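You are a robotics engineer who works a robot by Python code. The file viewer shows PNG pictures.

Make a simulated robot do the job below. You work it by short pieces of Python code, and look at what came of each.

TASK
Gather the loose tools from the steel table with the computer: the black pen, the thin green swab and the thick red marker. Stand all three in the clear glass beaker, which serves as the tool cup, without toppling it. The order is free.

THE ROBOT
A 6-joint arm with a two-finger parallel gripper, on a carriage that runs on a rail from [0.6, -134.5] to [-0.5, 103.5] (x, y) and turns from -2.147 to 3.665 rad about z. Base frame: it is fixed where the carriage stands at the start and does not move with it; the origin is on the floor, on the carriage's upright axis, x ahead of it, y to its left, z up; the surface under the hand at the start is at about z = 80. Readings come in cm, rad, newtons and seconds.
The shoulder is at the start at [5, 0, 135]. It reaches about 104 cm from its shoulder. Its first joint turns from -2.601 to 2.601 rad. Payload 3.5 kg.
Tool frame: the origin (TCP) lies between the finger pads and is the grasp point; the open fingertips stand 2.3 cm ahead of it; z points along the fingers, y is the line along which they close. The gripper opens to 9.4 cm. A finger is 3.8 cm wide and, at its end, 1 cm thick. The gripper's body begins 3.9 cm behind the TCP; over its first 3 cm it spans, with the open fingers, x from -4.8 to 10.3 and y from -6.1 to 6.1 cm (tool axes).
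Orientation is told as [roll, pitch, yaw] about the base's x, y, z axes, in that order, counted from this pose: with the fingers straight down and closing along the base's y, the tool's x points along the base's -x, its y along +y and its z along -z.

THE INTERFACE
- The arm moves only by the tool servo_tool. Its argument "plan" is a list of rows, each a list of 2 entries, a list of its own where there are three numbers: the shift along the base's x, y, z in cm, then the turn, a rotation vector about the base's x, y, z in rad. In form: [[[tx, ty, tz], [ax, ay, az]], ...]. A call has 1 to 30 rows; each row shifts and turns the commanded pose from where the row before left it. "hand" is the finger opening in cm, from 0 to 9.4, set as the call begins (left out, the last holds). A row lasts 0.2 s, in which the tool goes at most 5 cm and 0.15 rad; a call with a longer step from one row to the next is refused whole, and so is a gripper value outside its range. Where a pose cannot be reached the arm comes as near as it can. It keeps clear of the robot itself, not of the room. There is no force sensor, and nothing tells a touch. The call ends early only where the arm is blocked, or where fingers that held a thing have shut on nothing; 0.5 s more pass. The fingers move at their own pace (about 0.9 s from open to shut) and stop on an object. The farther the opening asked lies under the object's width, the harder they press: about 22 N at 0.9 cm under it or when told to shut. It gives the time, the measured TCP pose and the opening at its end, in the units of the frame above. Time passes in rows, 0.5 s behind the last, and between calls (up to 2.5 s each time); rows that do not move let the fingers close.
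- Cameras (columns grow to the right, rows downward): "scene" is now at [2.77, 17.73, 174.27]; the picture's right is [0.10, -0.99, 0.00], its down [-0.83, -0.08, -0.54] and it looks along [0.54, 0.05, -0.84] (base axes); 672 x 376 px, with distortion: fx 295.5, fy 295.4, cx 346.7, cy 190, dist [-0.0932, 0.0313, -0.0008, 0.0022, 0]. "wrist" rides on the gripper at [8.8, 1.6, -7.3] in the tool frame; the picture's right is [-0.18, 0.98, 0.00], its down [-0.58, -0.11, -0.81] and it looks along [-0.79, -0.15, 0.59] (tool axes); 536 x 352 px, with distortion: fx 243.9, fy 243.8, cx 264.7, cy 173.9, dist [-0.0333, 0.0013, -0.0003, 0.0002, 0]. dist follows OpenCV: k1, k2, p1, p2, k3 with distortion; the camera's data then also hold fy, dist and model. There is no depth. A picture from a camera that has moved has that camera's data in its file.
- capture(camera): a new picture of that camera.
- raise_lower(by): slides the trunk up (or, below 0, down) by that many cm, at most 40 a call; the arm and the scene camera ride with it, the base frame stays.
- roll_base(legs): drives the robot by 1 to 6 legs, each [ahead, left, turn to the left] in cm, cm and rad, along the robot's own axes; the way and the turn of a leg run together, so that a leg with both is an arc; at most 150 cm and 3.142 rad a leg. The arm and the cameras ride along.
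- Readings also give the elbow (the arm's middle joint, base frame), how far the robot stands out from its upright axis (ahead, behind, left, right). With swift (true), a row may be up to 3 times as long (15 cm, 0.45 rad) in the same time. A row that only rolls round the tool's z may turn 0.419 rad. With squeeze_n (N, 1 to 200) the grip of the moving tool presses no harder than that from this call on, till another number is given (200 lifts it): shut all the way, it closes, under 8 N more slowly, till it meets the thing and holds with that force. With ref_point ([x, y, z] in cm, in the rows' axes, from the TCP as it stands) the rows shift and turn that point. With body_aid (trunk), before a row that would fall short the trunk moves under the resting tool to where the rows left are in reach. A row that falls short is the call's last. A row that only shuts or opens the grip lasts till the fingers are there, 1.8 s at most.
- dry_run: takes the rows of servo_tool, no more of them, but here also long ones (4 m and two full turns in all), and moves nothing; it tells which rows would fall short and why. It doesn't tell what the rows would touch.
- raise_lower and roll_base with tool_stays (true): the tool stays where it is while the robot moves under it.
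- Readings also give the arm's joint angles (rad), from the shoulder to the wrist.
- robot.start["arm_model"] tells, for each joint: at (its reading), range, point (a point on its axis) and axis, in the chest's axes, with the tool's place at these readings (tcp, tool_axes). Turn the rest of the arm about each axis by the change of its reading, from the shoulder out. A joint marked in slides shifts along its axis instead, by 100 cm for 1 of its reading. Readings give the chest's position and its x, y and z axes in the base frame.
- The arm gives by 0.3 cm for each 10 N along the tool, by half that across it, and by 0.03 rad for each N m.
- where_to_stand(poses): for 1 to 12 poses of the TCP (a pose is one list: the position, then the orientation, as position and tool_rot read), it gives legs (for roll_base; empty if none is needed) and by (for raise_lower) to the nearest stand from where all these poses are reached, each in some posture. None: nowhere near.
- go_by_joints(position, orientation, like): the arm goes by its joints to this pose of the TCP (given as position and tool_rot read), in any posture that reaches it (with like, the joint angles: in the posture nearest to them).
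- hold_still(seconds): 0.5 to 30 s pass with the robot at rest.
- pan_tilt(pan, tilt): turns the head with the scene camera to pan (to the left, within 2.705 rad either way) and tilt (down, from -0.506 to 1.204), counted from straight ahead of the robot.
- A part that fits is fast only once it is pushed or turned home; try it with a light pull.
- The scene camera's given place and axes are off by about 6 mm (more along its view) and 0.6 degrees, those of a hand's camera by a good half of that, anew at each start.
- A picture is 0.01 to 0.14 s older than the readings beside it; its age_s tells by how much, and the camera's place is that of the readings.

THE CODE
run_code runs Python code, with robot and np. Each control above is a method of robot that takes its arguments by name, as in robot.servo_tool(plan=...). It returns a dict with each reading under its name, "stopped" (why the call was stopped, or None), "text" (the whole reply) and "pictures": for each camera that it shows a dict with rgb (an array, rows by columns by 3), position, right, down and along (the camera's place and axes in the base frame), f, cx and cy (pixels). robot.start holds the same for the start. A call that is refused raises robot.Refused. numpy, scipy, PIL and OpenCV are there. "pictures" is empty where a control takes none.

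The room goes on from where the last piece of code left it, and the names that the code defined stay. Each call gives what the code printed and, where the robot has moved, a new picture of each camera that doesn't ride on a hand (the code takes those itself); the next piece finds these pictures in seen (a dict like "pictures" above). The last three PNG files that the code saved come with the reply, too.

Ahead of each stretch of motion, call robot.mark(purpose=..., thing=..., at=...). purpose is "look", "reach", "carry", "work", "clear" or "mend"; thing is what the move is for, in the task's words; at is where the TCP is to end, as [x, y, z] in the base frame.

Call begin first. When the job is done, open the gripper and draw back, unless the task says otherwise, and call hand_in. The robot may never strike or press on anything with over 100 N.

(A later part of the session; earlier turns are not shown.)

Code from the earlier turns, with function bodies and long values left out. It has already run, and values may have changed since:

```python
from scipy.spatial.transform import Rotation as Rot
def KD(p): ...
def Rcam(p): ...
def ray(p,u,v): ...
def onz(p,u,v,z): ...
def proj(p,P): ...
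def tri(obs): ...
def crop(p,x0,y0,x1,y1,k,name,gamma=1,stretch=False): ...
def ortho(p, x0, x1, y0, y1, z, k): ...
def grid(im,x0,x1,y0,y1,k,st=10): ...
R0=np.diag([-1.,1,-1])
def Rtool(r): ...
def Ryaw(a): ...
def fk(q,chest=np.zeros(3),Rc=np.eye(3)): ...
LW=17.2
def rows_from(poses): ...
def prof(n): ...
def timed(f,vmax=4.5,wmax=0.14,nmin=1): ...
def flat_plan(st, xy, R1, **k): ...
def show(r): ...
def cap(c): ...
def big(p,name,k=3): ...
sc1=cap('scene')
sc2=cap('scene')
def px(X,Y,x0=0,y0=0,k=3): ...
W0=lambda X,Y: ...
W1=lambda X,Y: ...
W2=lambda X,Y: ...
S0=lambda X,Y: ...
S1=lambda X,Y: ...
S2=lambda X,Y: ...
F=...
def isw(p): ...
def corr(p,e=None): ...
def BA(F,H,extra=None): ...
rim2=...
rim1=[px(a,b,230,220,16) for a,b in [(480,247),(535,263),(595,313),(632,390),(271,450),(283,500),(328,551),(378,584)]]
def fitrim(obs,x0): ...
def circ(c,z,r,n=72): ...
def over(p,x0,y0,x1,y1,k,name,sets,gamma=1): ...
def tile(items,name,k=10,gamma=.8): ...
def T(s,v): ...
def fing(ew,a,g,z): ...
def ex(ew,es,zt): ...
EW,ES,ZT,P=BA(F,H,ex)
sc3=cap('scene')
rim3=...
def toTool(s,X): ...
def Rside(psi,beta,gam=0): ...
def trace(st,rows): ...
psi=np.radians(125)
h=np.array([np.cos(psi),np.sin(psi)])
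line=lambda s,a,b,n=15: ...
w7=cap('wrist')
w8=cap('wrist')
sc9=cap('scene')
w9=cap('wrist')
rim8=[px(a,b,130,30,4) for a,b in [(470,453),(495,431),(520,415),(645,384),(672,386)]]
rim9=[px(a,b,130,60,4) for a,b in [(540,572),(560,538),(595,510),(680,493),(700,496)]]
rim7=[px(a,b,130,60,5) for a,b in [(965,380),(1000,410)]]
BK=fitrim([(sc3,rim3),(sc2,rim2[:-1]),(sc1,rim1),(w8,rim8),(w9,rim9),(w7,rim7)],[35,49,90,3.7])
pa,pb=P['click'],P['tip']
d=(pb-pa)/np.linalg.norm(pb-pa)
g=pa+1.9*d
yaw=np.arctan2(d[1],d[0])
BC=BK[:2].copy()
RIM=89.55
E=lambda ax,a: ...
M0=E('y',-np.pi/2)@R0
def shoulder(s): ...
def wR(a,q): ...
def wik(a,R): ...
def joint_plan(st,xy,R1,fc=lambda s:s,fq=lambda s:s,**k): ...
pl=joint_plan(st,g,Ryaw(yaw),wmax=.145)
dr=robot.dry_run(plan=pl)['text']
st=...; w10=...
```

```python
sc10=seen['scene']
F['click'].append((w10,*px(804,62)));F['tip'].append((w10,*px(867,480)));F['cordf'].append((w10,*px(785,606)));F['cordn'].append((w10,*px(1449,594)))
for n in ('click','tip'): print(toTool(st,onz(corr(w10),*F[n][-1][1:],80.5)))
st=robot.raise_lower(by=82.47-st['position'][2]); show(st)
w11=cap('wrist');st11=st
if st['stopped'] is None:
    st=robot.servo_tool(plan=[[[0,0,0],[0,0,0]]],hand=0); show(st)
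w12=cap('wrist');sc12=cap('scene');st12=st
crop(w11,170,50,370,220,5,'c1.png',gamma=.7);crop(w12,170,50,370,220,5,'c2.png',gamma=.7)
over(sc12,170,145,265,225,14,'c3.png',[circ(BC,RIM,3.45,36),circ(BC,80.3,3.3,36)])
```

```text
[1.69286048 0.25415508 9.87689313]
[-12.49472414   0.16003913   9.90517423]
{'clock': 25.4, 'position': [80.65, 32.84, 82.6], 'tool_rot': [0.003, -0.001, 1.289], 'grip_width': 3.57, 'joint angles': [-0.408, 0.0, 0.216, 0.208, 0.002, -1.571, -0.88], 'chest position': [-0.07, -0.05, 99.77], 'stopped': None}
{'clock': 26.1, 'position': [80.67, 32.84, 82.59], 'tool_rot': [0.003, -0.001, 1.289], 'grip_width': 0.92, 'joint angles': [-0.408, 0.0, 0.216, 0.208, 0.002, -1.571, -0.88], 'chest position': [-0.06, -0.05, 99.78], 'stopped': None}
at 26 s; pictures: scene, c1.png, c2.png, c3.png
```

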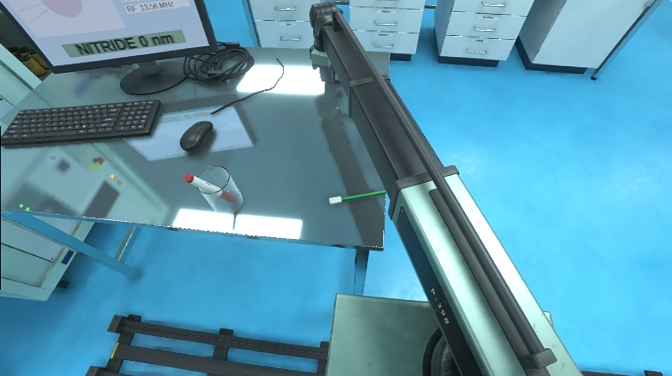

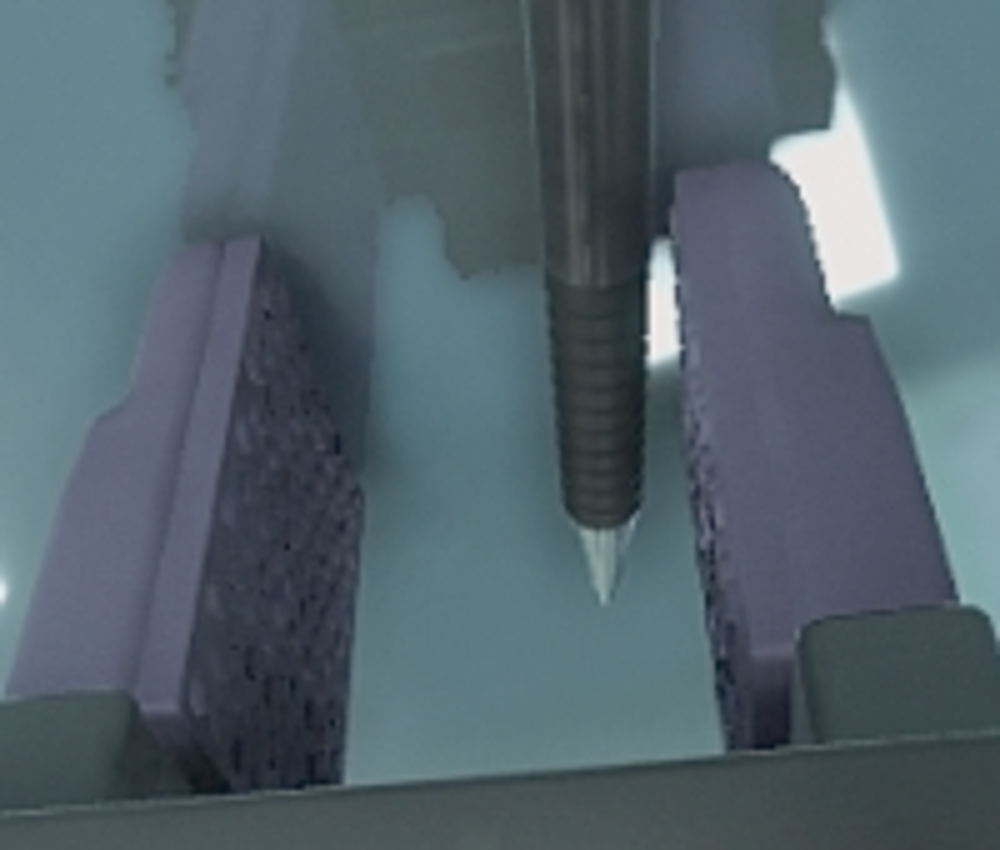

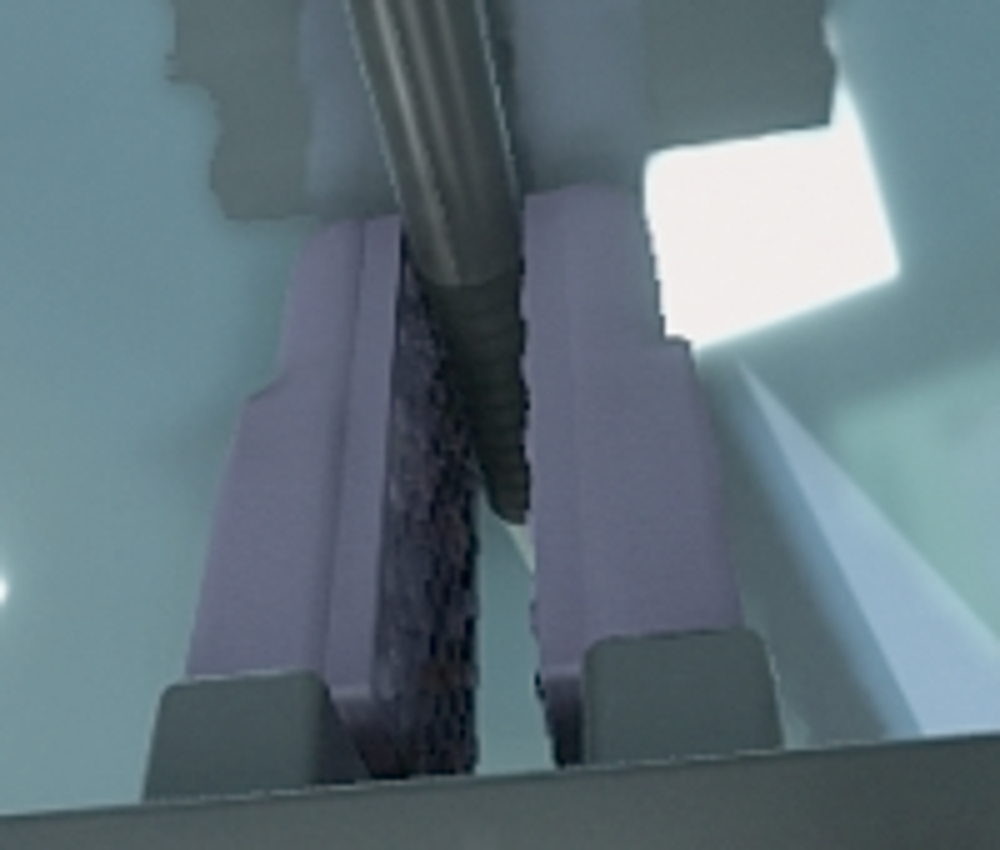

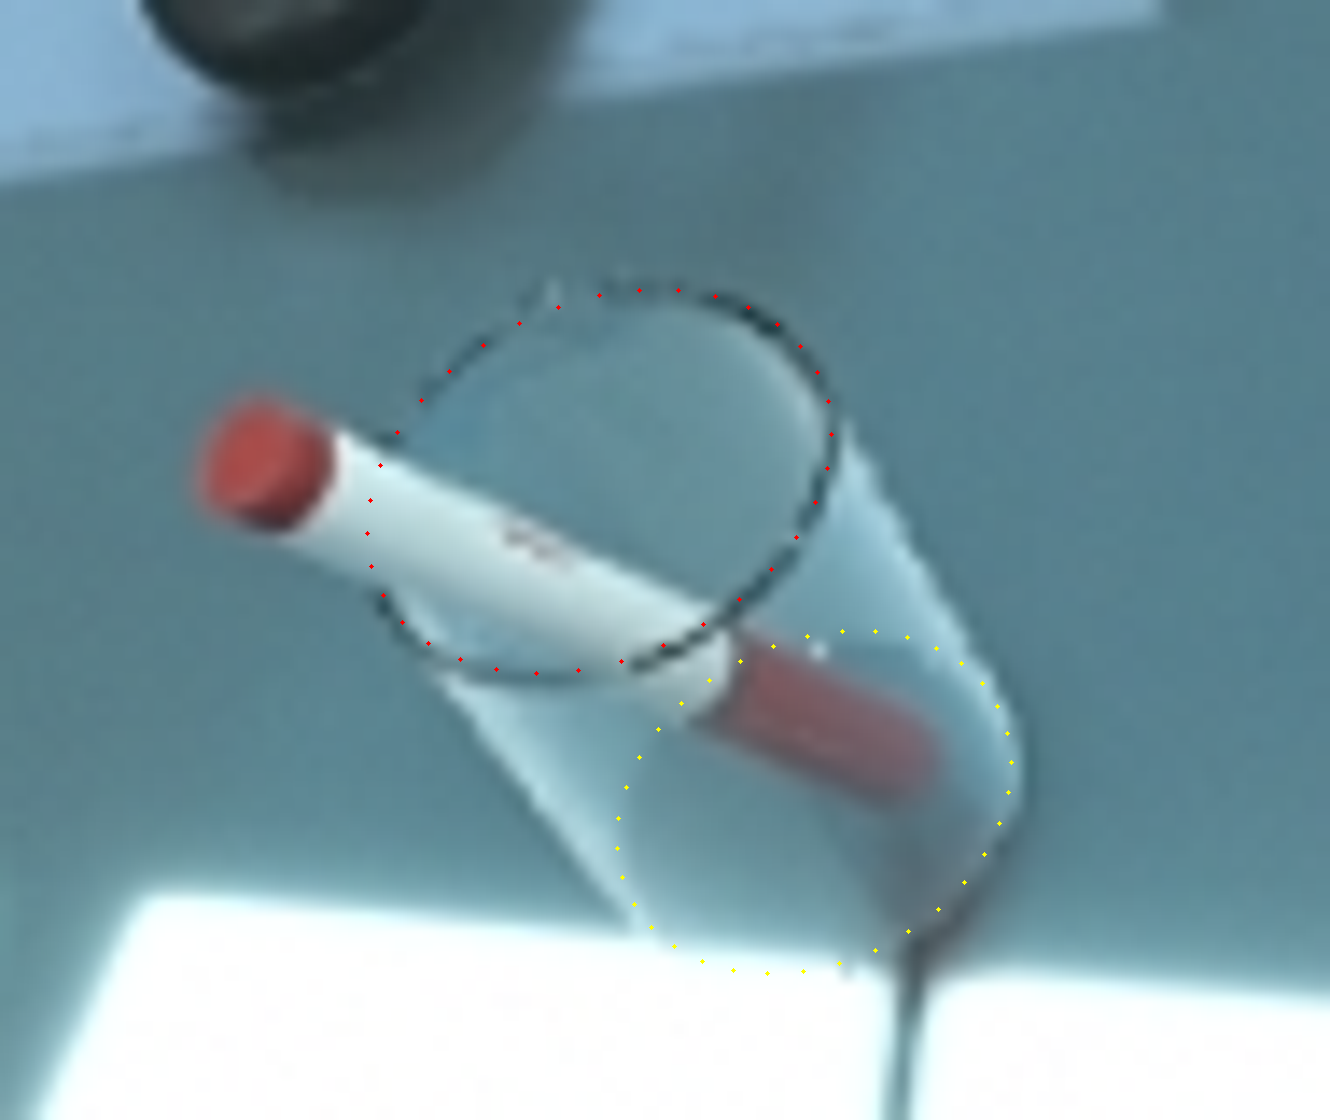

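```python
big(w11,'c1.png');big(w12,'c2.png');crop(sc12,250,30,400,140,9,'c3.png')
for X,Y in [(604,605),(602,520),(597,275),(592,0)]:
    e=onz(corr(w11),*px(X,Y,170,50,5),80.5);print(e.round(2),toTool(st11,e).round(2))
```

```text
[81.09 37.01 80.5 ] [-4.12  0.73  2.11]
[80.51 35.48 80.5 ] [-2.49  0.87  2.11]
[79.26 32.25 80.5 ] [0.95 1.16 2.1 ]
[78.33 29.85 80.5 ] [3.52 1.39 2.1 ]
at 26 s; pictures: c1.png, c2.png, c3.png
```

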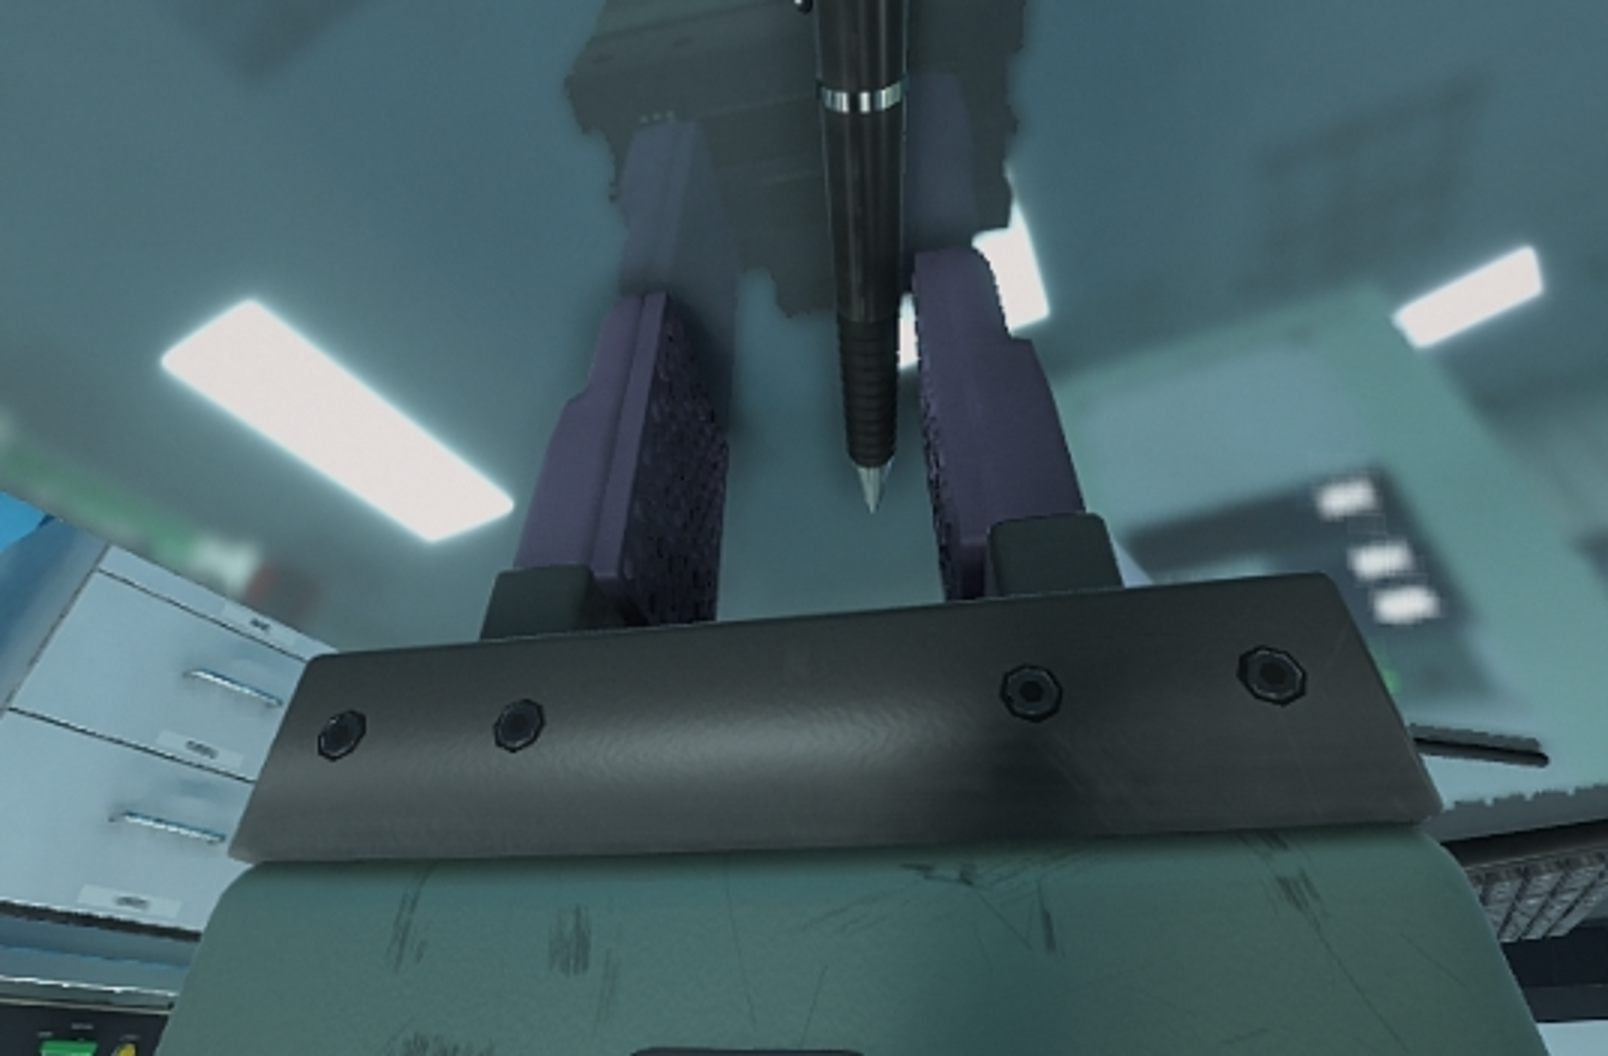

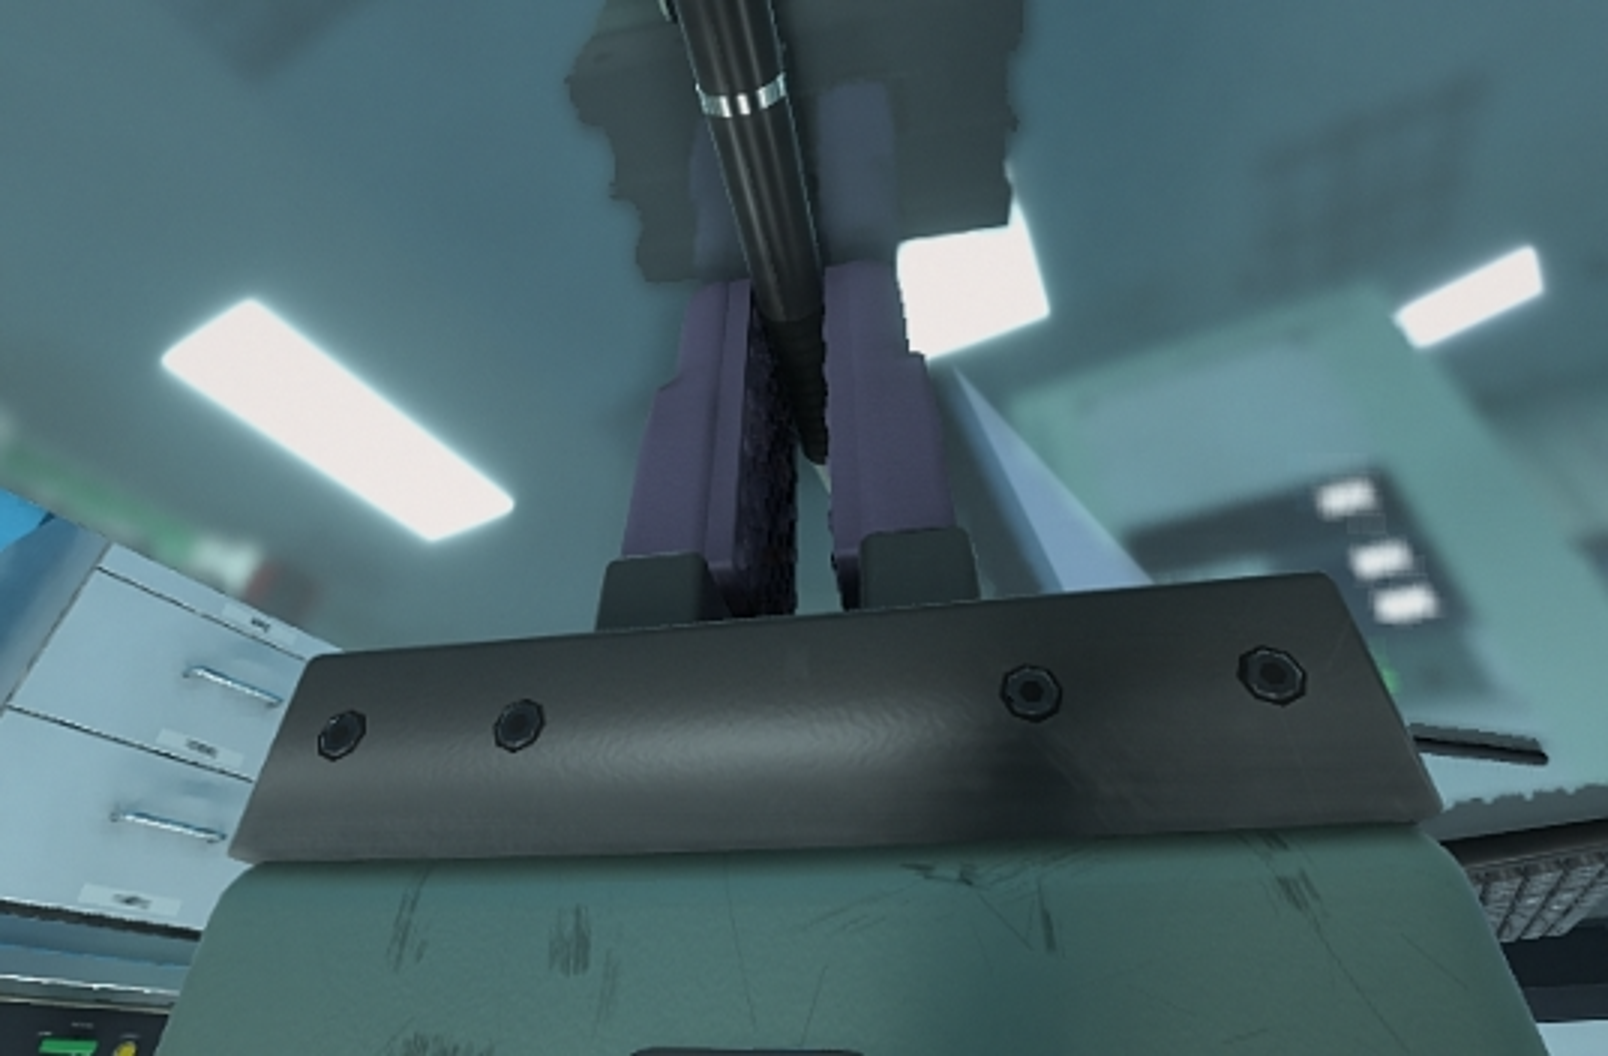

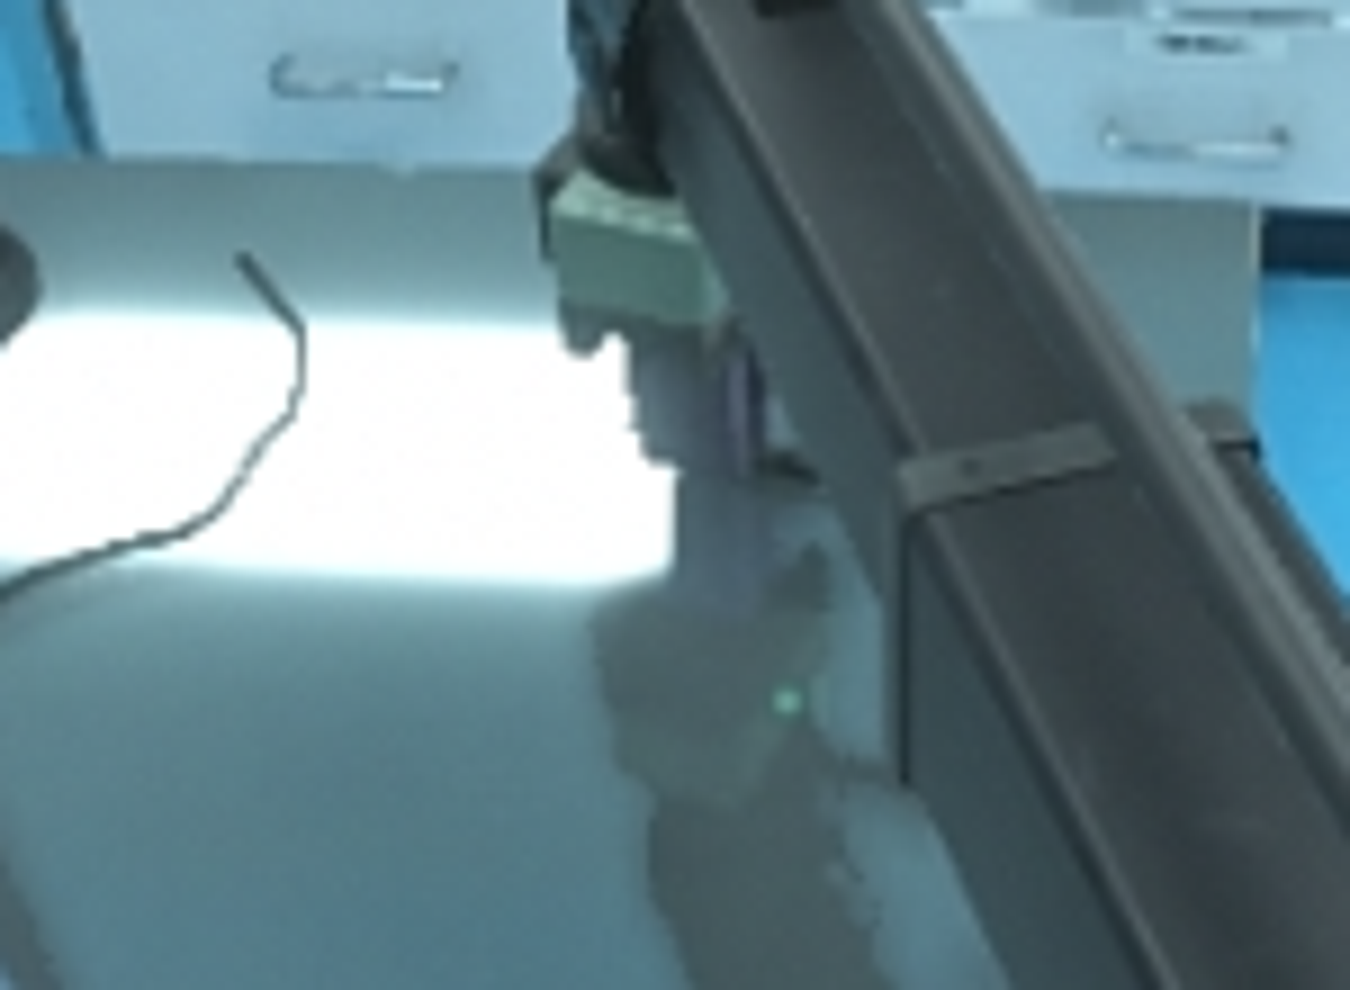

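```python
g=T(st,[8.2,0,0])
robot.mark(purpose='mend',thing='black pen',at=g.round(1).tolist())
st=robot.servo_tool(plan=[[[0,0,0],[0,0,0]]],hand=3.4); show(st)
st=robot.servo_tool(plan=flat_plan(st,g,Rtool(st),vmax=2.5)); show(st)
w13=cap('wrist');st13=st
over(w13,170,50,370,220,6,'c1.png',[line(st,[1.9,0,2.1],[-12.3,0,2.1])],gamma=.7)
```

```text
{'clock': 26.9, 'position': [80.67, 32.84, 82.6], 'tool_rot': [0.003, -0.001, 1.289], 'grip_width': 3.4, 'joint angles': [-0.408, 0.0, 0.216, 0.208, 0.002, -1.571, -0.88], 'chest position': [-0.06, -0.05, 99.78], 'stopped': None}
{'clock': 28.3, 'position': [78.34, 25.03, 82.6], 'tool_rot': [0.003, -0.003, 1.289], 'grip_width': 3.4, 'joint angles': [-0.328, 0.0, 0.192, 0.183, 0.003, -1.571, -0.96], 'chest position': [-0.06, -0.05, 99.78], 'stopped': None}
at 28 s; pictures: scene, c1.png
```

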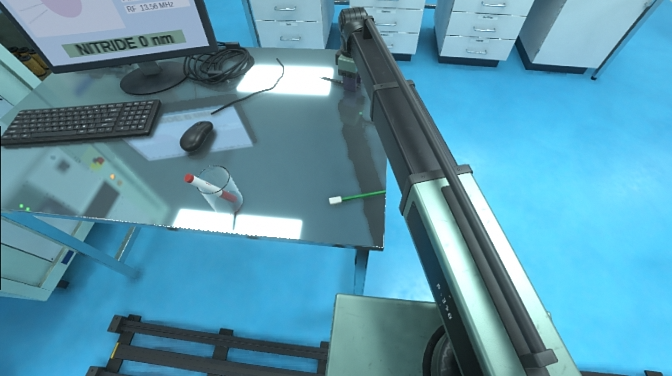

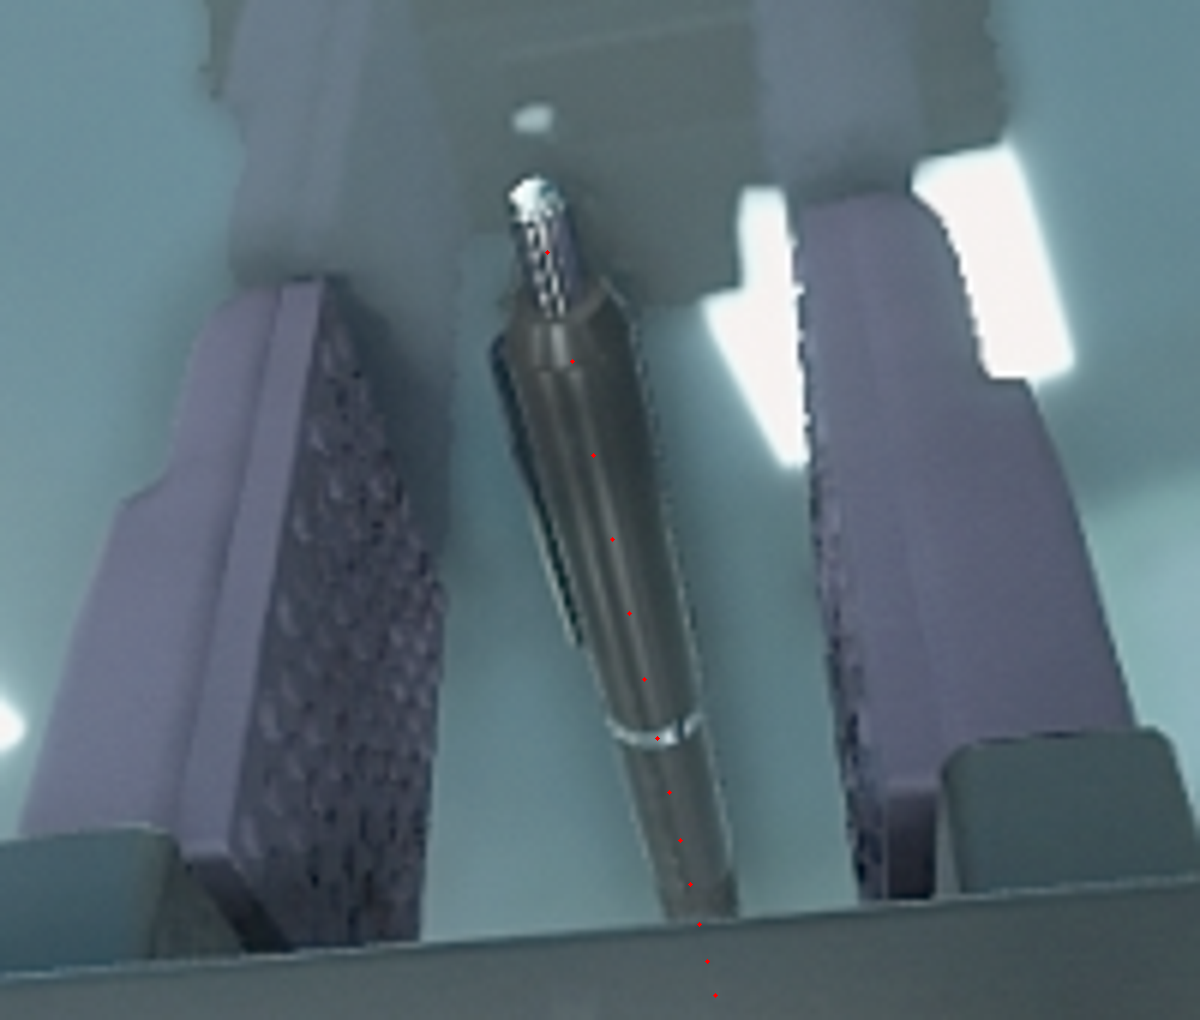

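```python
robot.mark(purpose='reach',thing='black pen',at=list(st['position']))
st=robot.servo_tool(plan=[[[0,0,0],[0,0,0]]],hand=0); show(st)
w14=cap('wrist');st14=st
l=np.array([h[1],-h[0]])
HL=lambda X:np.array([(X[:2]-BC)@h,(X[:2]-BC)@l,X[2]]).round(2)
mt,rr=tri([(corr(w8),*px(554,217,130,30,4)),(corr(w9),*px(630,425,130,60,4)),(corr(sc12),*px(248,455,170,145,14))]);print(HL(mt),rr)
print(HL(onz(corr(sc12),*px(900,768,170,145,14),80.7)))
low=np.array([-11.9,0,2.05]);Rr=Rside(psi,np.radians(12))
tgt=np.r_[BC-1.5*h+1.7*l,80.45]-Rr@low;print(tgt)
if .7<st['grip_width']<1.5:
    robot.mark(purpose='carry',thing='black pen',at=tgt.round(1).tolist())
    st=robot.raise_lower(by=10.5);show(st)
w15=cap('wrist');st15=st
tile([(w14,220,60,100,160),(w15,220,60,100,160)],'c1.png',k=7,gamma=.7)
pl=joint_plan(st,tgt,Rr,wmax=.14)
for p,R in trace(st,pl):
    e=p+R@low;print(p.round(1),e.round(1),round(np.linalg.norm(e[:2]-BC),1),round(np.linalg.norm(e-mt),1))
print(robot.dry_run(plan=pl)['text'])
```

```text
{'clock': 29.0, 'position': [78.28, 24.94, 82.7], 'tool_rot': [0.001, -0.003, 1.289], 'grip_width': 0.9, 'joint angles': [-0.328, 0.0, 0.192, 0.183, 0.003, -1.571, -0.96], 'chest position': [-0.14, 0.02, 99.81], 'stopped': None}
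[ 3.85 -0.24 93.  ] [array([-0.2, -0.3]), array([0.1, 0.9]), array([-0.4,  0. ])]
[-1.51 -0.45 80.7 ]
[36.39627974 49.84701599 92.51617541]
{'clock': 30.5, 'position': [78.39, 24.96, 93.11], 'tool_rot': [0.003, -0.001, 1.289], 'grip_width': 0.89, 'joint angles': [-0.326, 0.0, 0.192, 0.183, 0.002, -1.571, -0.962], 'chest position': [-0.03, 0.01, 110.3], 'stopped': None}
wrist [ 0.   -1.57 -0.96] [ 1.36 -1.46  1.59] radius 54.7
[77.9 25.4 93.1] [81.5 36.7 91.2] 48.9 52.1
[77.  26.2 93.1] [81.2 37.4 91.6] 48.4 51.6
[75.6 27.4 93.2] [80.7 38.3 92. ] 47.7 50.8
[73.8 29.  93.3] [80.  39.3 92.6] 46.7 49.8
[71.9 30.5 93.6] [79.1 40.2 93.1] 45.7 48.7
[69.9 32.1 93.8] [78.1 40.9 93.5] 44.6 47.6
[68.  33.6 94.2] [77.  41.6 93.8] 43.4 46.4
[66.  35.  94.6] [75.8 42.2 93.9] 42.0 45.0
[64.  36.5 95.1] [74.3 42.7 94. ] 40.5 43.5
[62.  37.9 95.7] [72.7 43.2 93.9] 38.9 41.8
[60.  39.2 96.3] [70.9 43.6 93.7] 37.0 40.0
[58.  40.5 97. ] [68.9 44.1 93.5] 35.0 37.9
[55.9 41.7 97.7] [66.7 44.6 93.2] 32.7 35.7
[53.8 42.9 98.5] [64.3 45.1 92.9] 30.3 33.2
[51.8 43.9 99.3] [61.7 45.6 92.7] 27.6 30.5
[ 49.7  45.  100.2] [58.9 46.2 92.4] 24.7 27.6
[ 47.6  45.9 101.1] [55.8 46.8 92.3] 21.6 24.5
[ 45.5  46.8 102.1] [52.6 47.4 92.3] 18.3 21.3
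[ 43.5  47.6 103.1] [49.2 47.9 92.5] 14.9 17.9
[ 41.4  48.3 104.1] [45.7 48.5 92.8] 11.4 14.4
[ 39.4  49.  105.1] [42.1 48.9 93.4] 7.8 10.8
[ 37.9  49.4 105.9] [39.4 49.2 93.9] 5.0 8.2
[ 36.9  49.7 106.5] [37.6 49.4 94.4] 3.2 6.6
[ 36.4  49.8 106.7] [36.7 49.5 94.7] 2.3 5.9
every row is in reach
at 31 s; pictures: scene, c1.png
```

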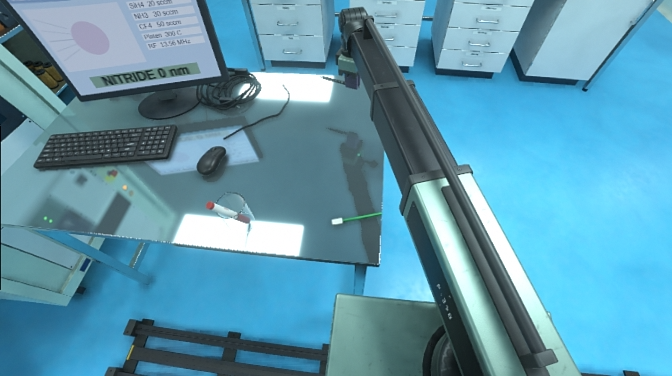

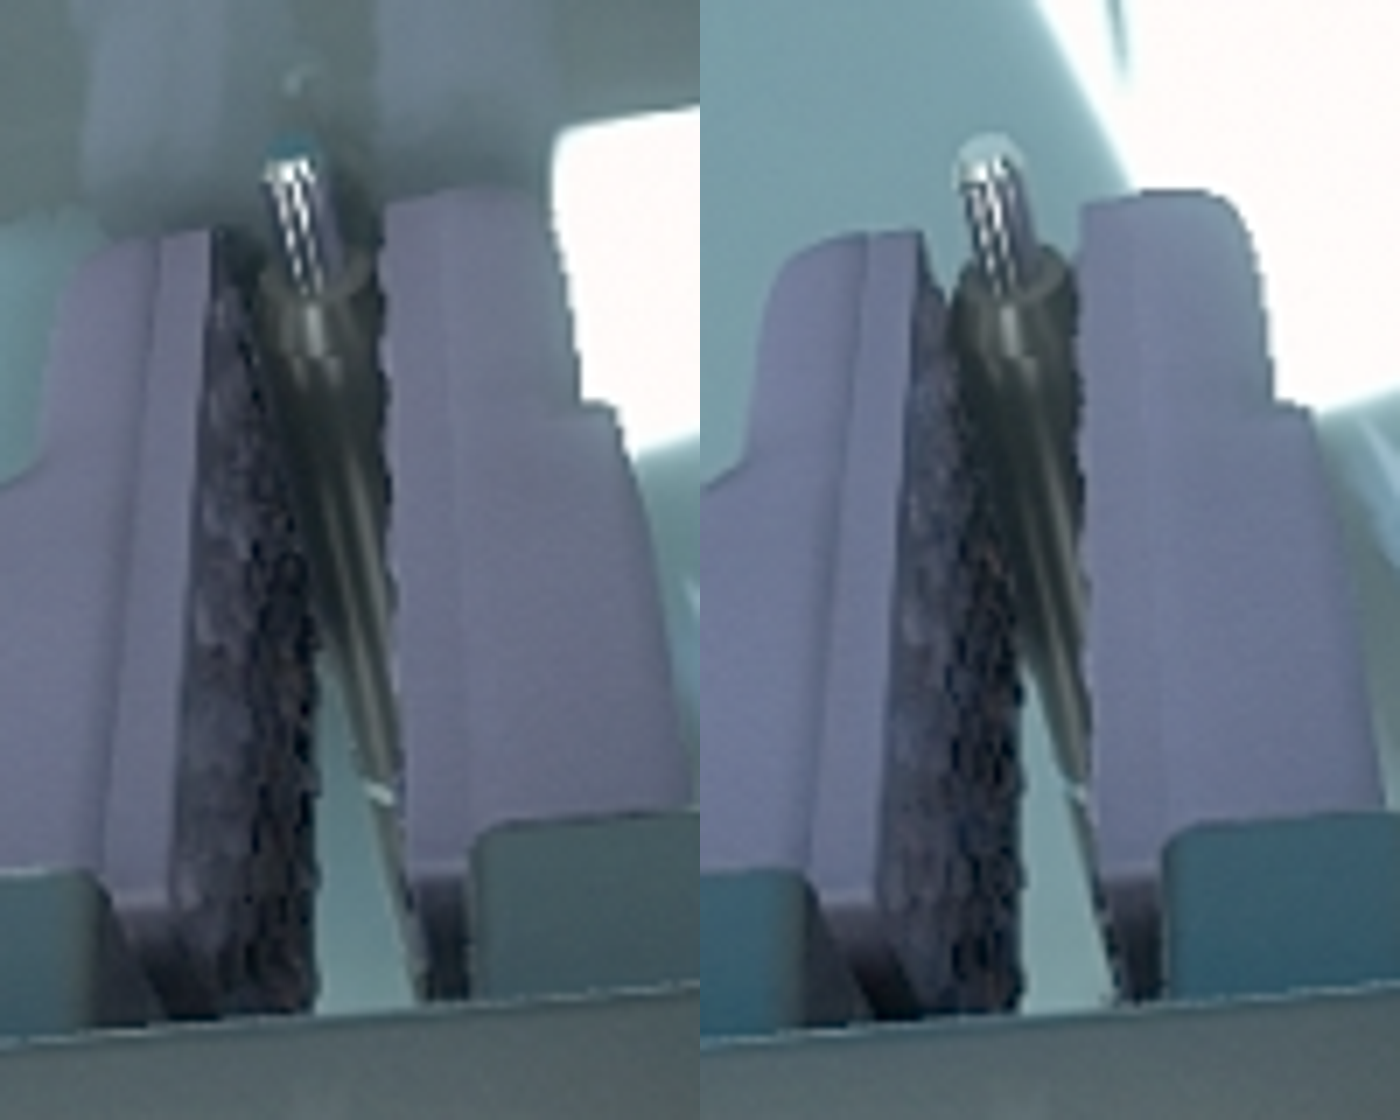

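```python
sc15=seen['scene']
tgt=np.r_[BC-1.5*h+1.5*l,80.45]-Rr@low
st=robot.servo_tool(plan=joint_plan(st,tgt,Rr,wmax=.14));show(st)
sc16=cap('scene');w16=cap('wrist');st16=st
over(sc16,170,120,280,230,11,'c1.png',[circ(BC,RIM,3.45,36),line(st,[2.3,0,2.05],low,8)])
tile([(w15,220,60,100,160),(w16,220,60,100,160)],'c2.png',k=5,gamma=.7)
print(HL(T(st,low)))
```

```text
wrist [ 0.   -1.57 -0.96] [ 1.36 -1.46  1.59] radius 54.5
{'clock': 35.8, 'position': [36.26, 49.72, 106.61], 'tool_rot': [-0.008, 1.361, -0.965], 'grip_width': 0.89, 'joint angles': [-0.721, 0.0, 0.077, 0.07, 1.361, -1.468, 1.593], 'chest position': [0.08, -0.04, 110.31], 'stopped': None}
[-1.53  1.5  94.54]
at 36 s; pictures: scene, c1.png, c2.png
```

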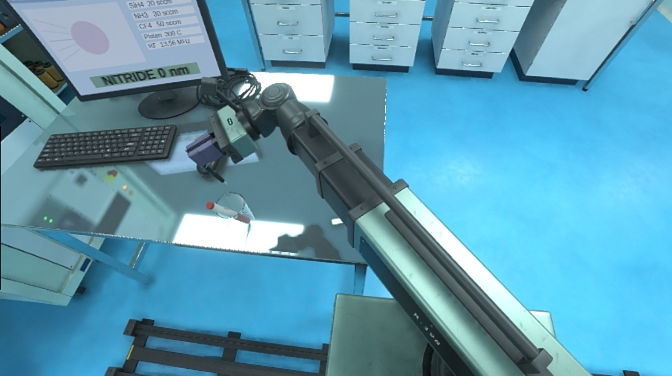

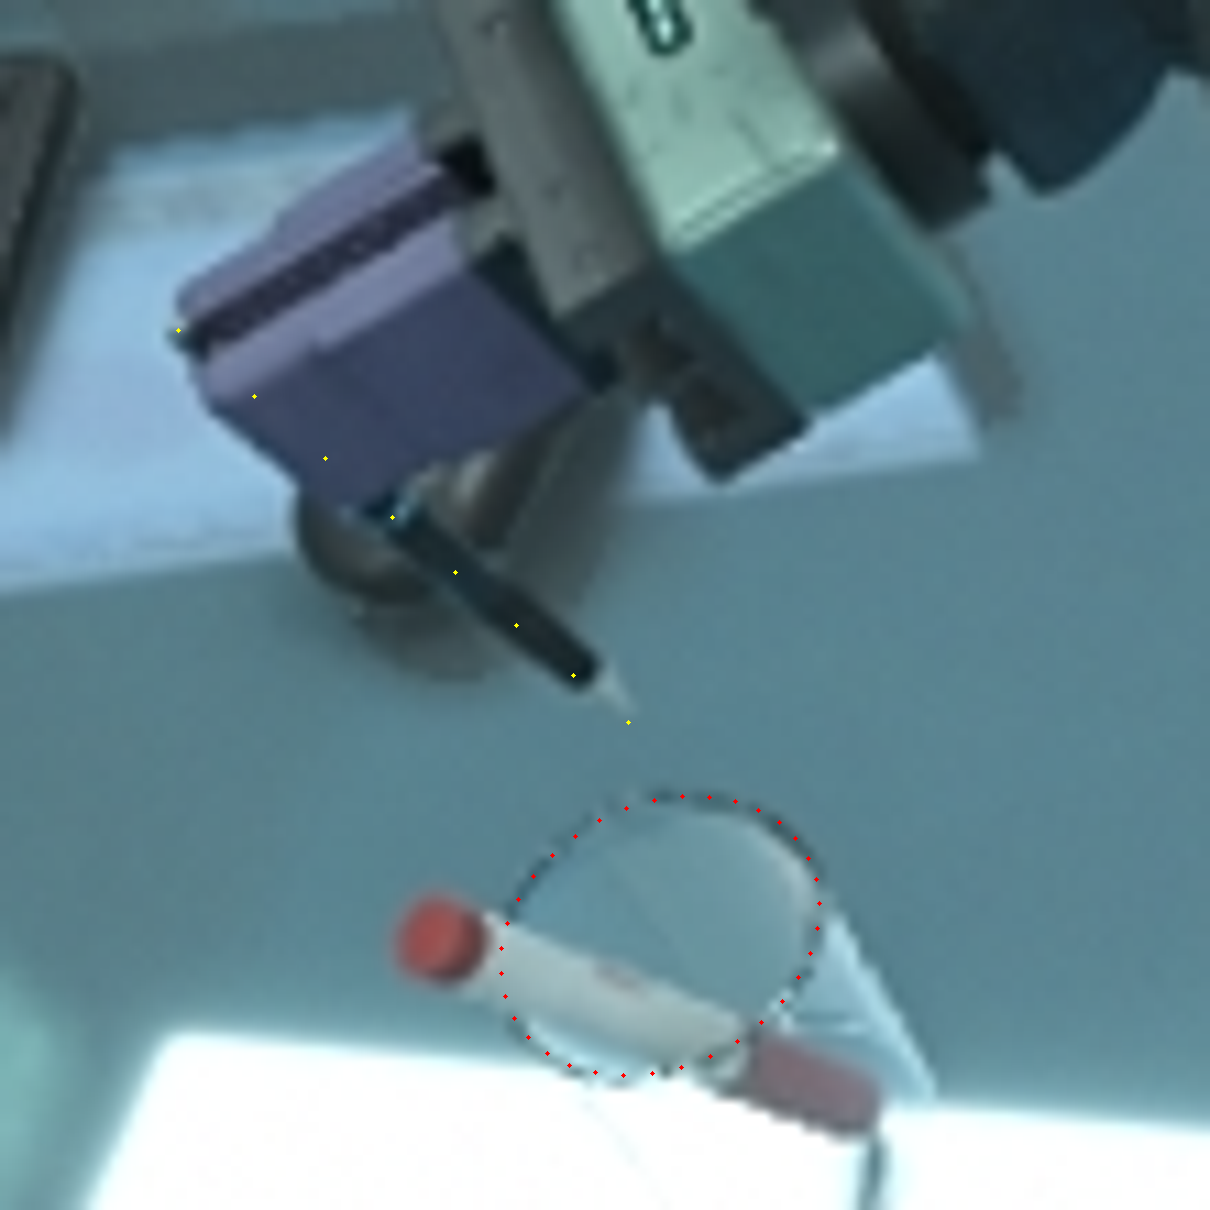

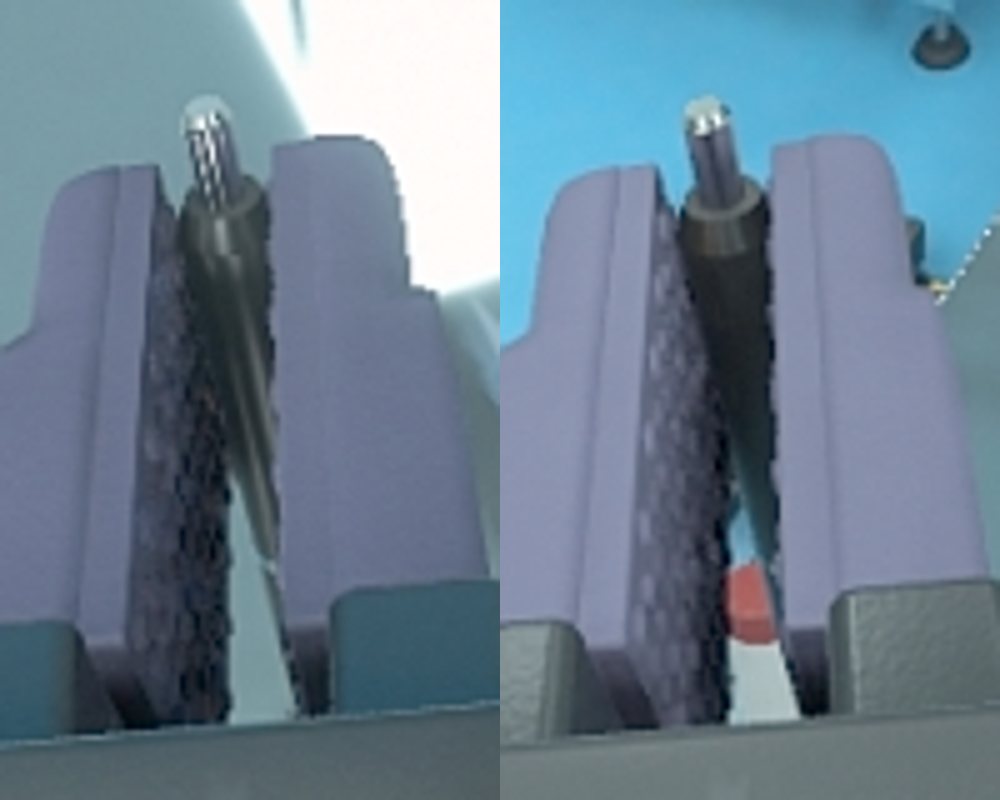

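```python
st=robot.raise_lower(by=80.55-T(st,low)[2]);show(st);print(HL(T(st,low)))
sc17=cap('scene');w17=cap('wrist');st17=st
over(sc17,160,105,290,225,9,'c1.png',[circ(BC,RIM,3.45,36),line(st,[2.3,0,2.05],low,8),circ(BC,80.3,3.3,36)])
over(w17,130,30,430,230,4,'c2.png',[circ(BC,RIM,3.45),mt])
```

```text
{'clock': 37.9, 'position': [36.29, 49.6, 92.69], 'tool_rot': [-0.003, 1.358, -0.96], 'grip_width': 0.89, 'joint angles': [-0.721, 0.0, 0.077, 0.07, 1.36, -1.468, 1.593], 'chest position': [-0.05, 0.07, 96.39], 'stopped': None}
[-1.68  1.47 80.63]
at 38 s; pictures: scene, c1.png, c2.png
```

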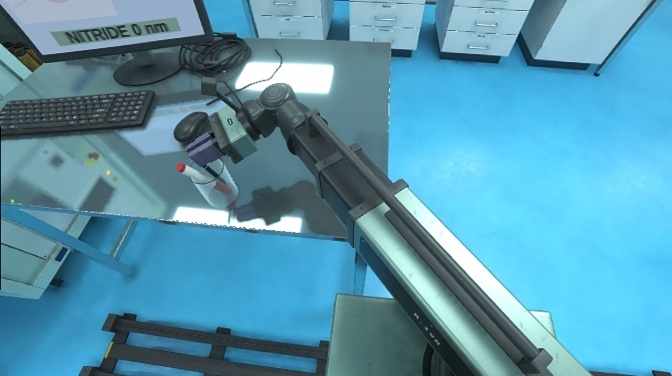

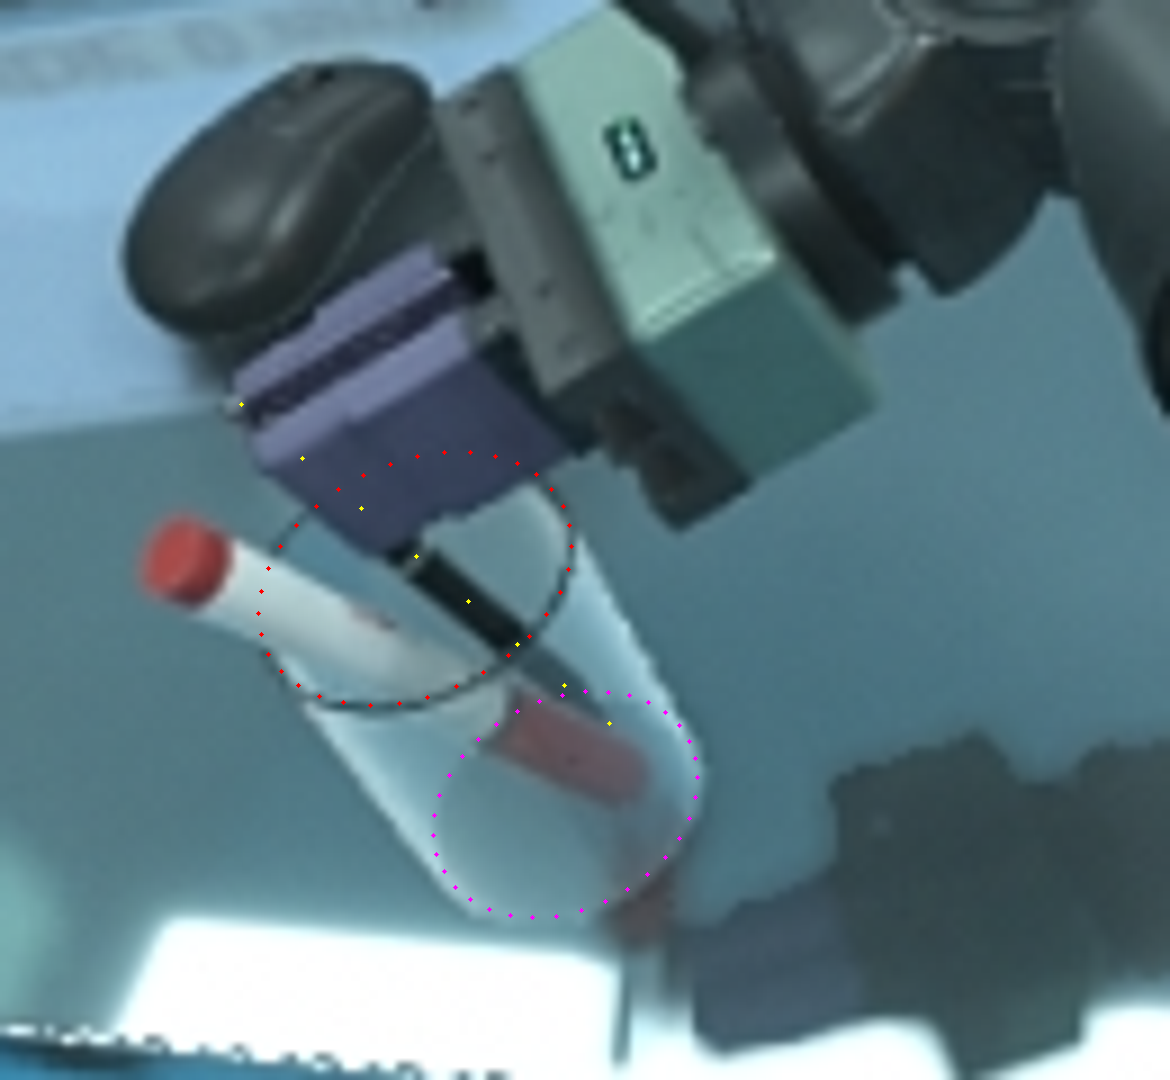

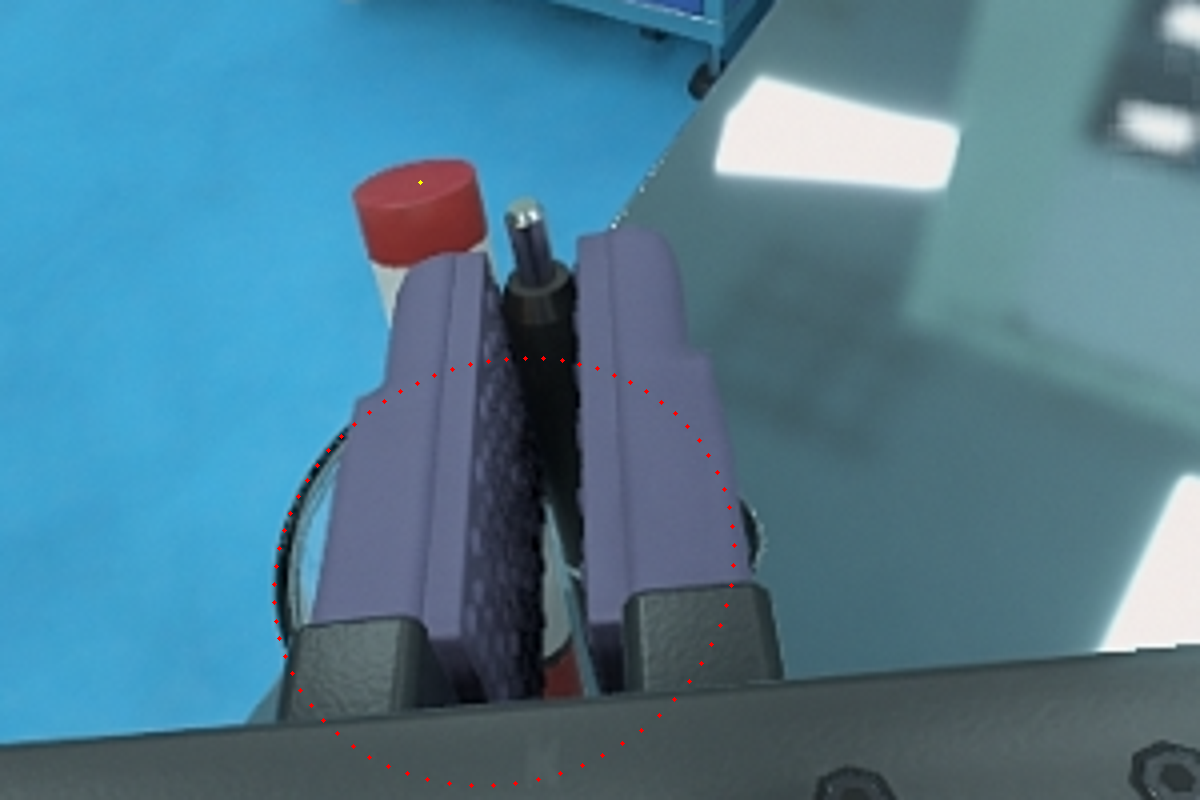

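```python
robot.mark(purpose='clear',thing='black pen',at=[36.3,49.6,103.2])
st=robot.servo_tool(plan=[[[0,0,0],[0,0,0]]],hand=2.4);show(st)
w18=cap('wrist')
st=robot.raise_lower(by=10.5);show(st)
sc19=cap('scene');w19=cap('wrist')
over(w18,130,10,430,230,4,'c1.png',[circ(BC,RIM,3.45)])
over(sc19,170,140,280,240,10,'c2.png',[circ(BC,RIM,3.45,36),circ(BC,80.3,3.3,36)])
crop(sc12,320,180,395,215,20,'c3.png')
```

```text
{'clock': 38.4, 'position': [36.3, 49.6, 92.69], 'tool_rot': [-0.003, 1.358, -0.96], 'grip_width': 2.38, 'joint angles': [-0.721, 0.0, 0.077, 0.07, 1.36, -1.468, 1.593], 'chest position': [-0.05, 0.07, 96.39], 'stopped': None}
{'clock': 40.0, 'position': [36.23, 49.79, 103.27], 'tool_rot': [-0.002, 1.358, -0.96], 'grip_width': 2.38, 'joint angles': [-0.721, 0.0, 0.077, 0.07, 1.358, -1.468, 1.593], 'chest position': [-0.06, 0.1, 106.85], 'stopped': None}
at 40 s; pictures: scene, c1.png, c2.png, c3.png
```

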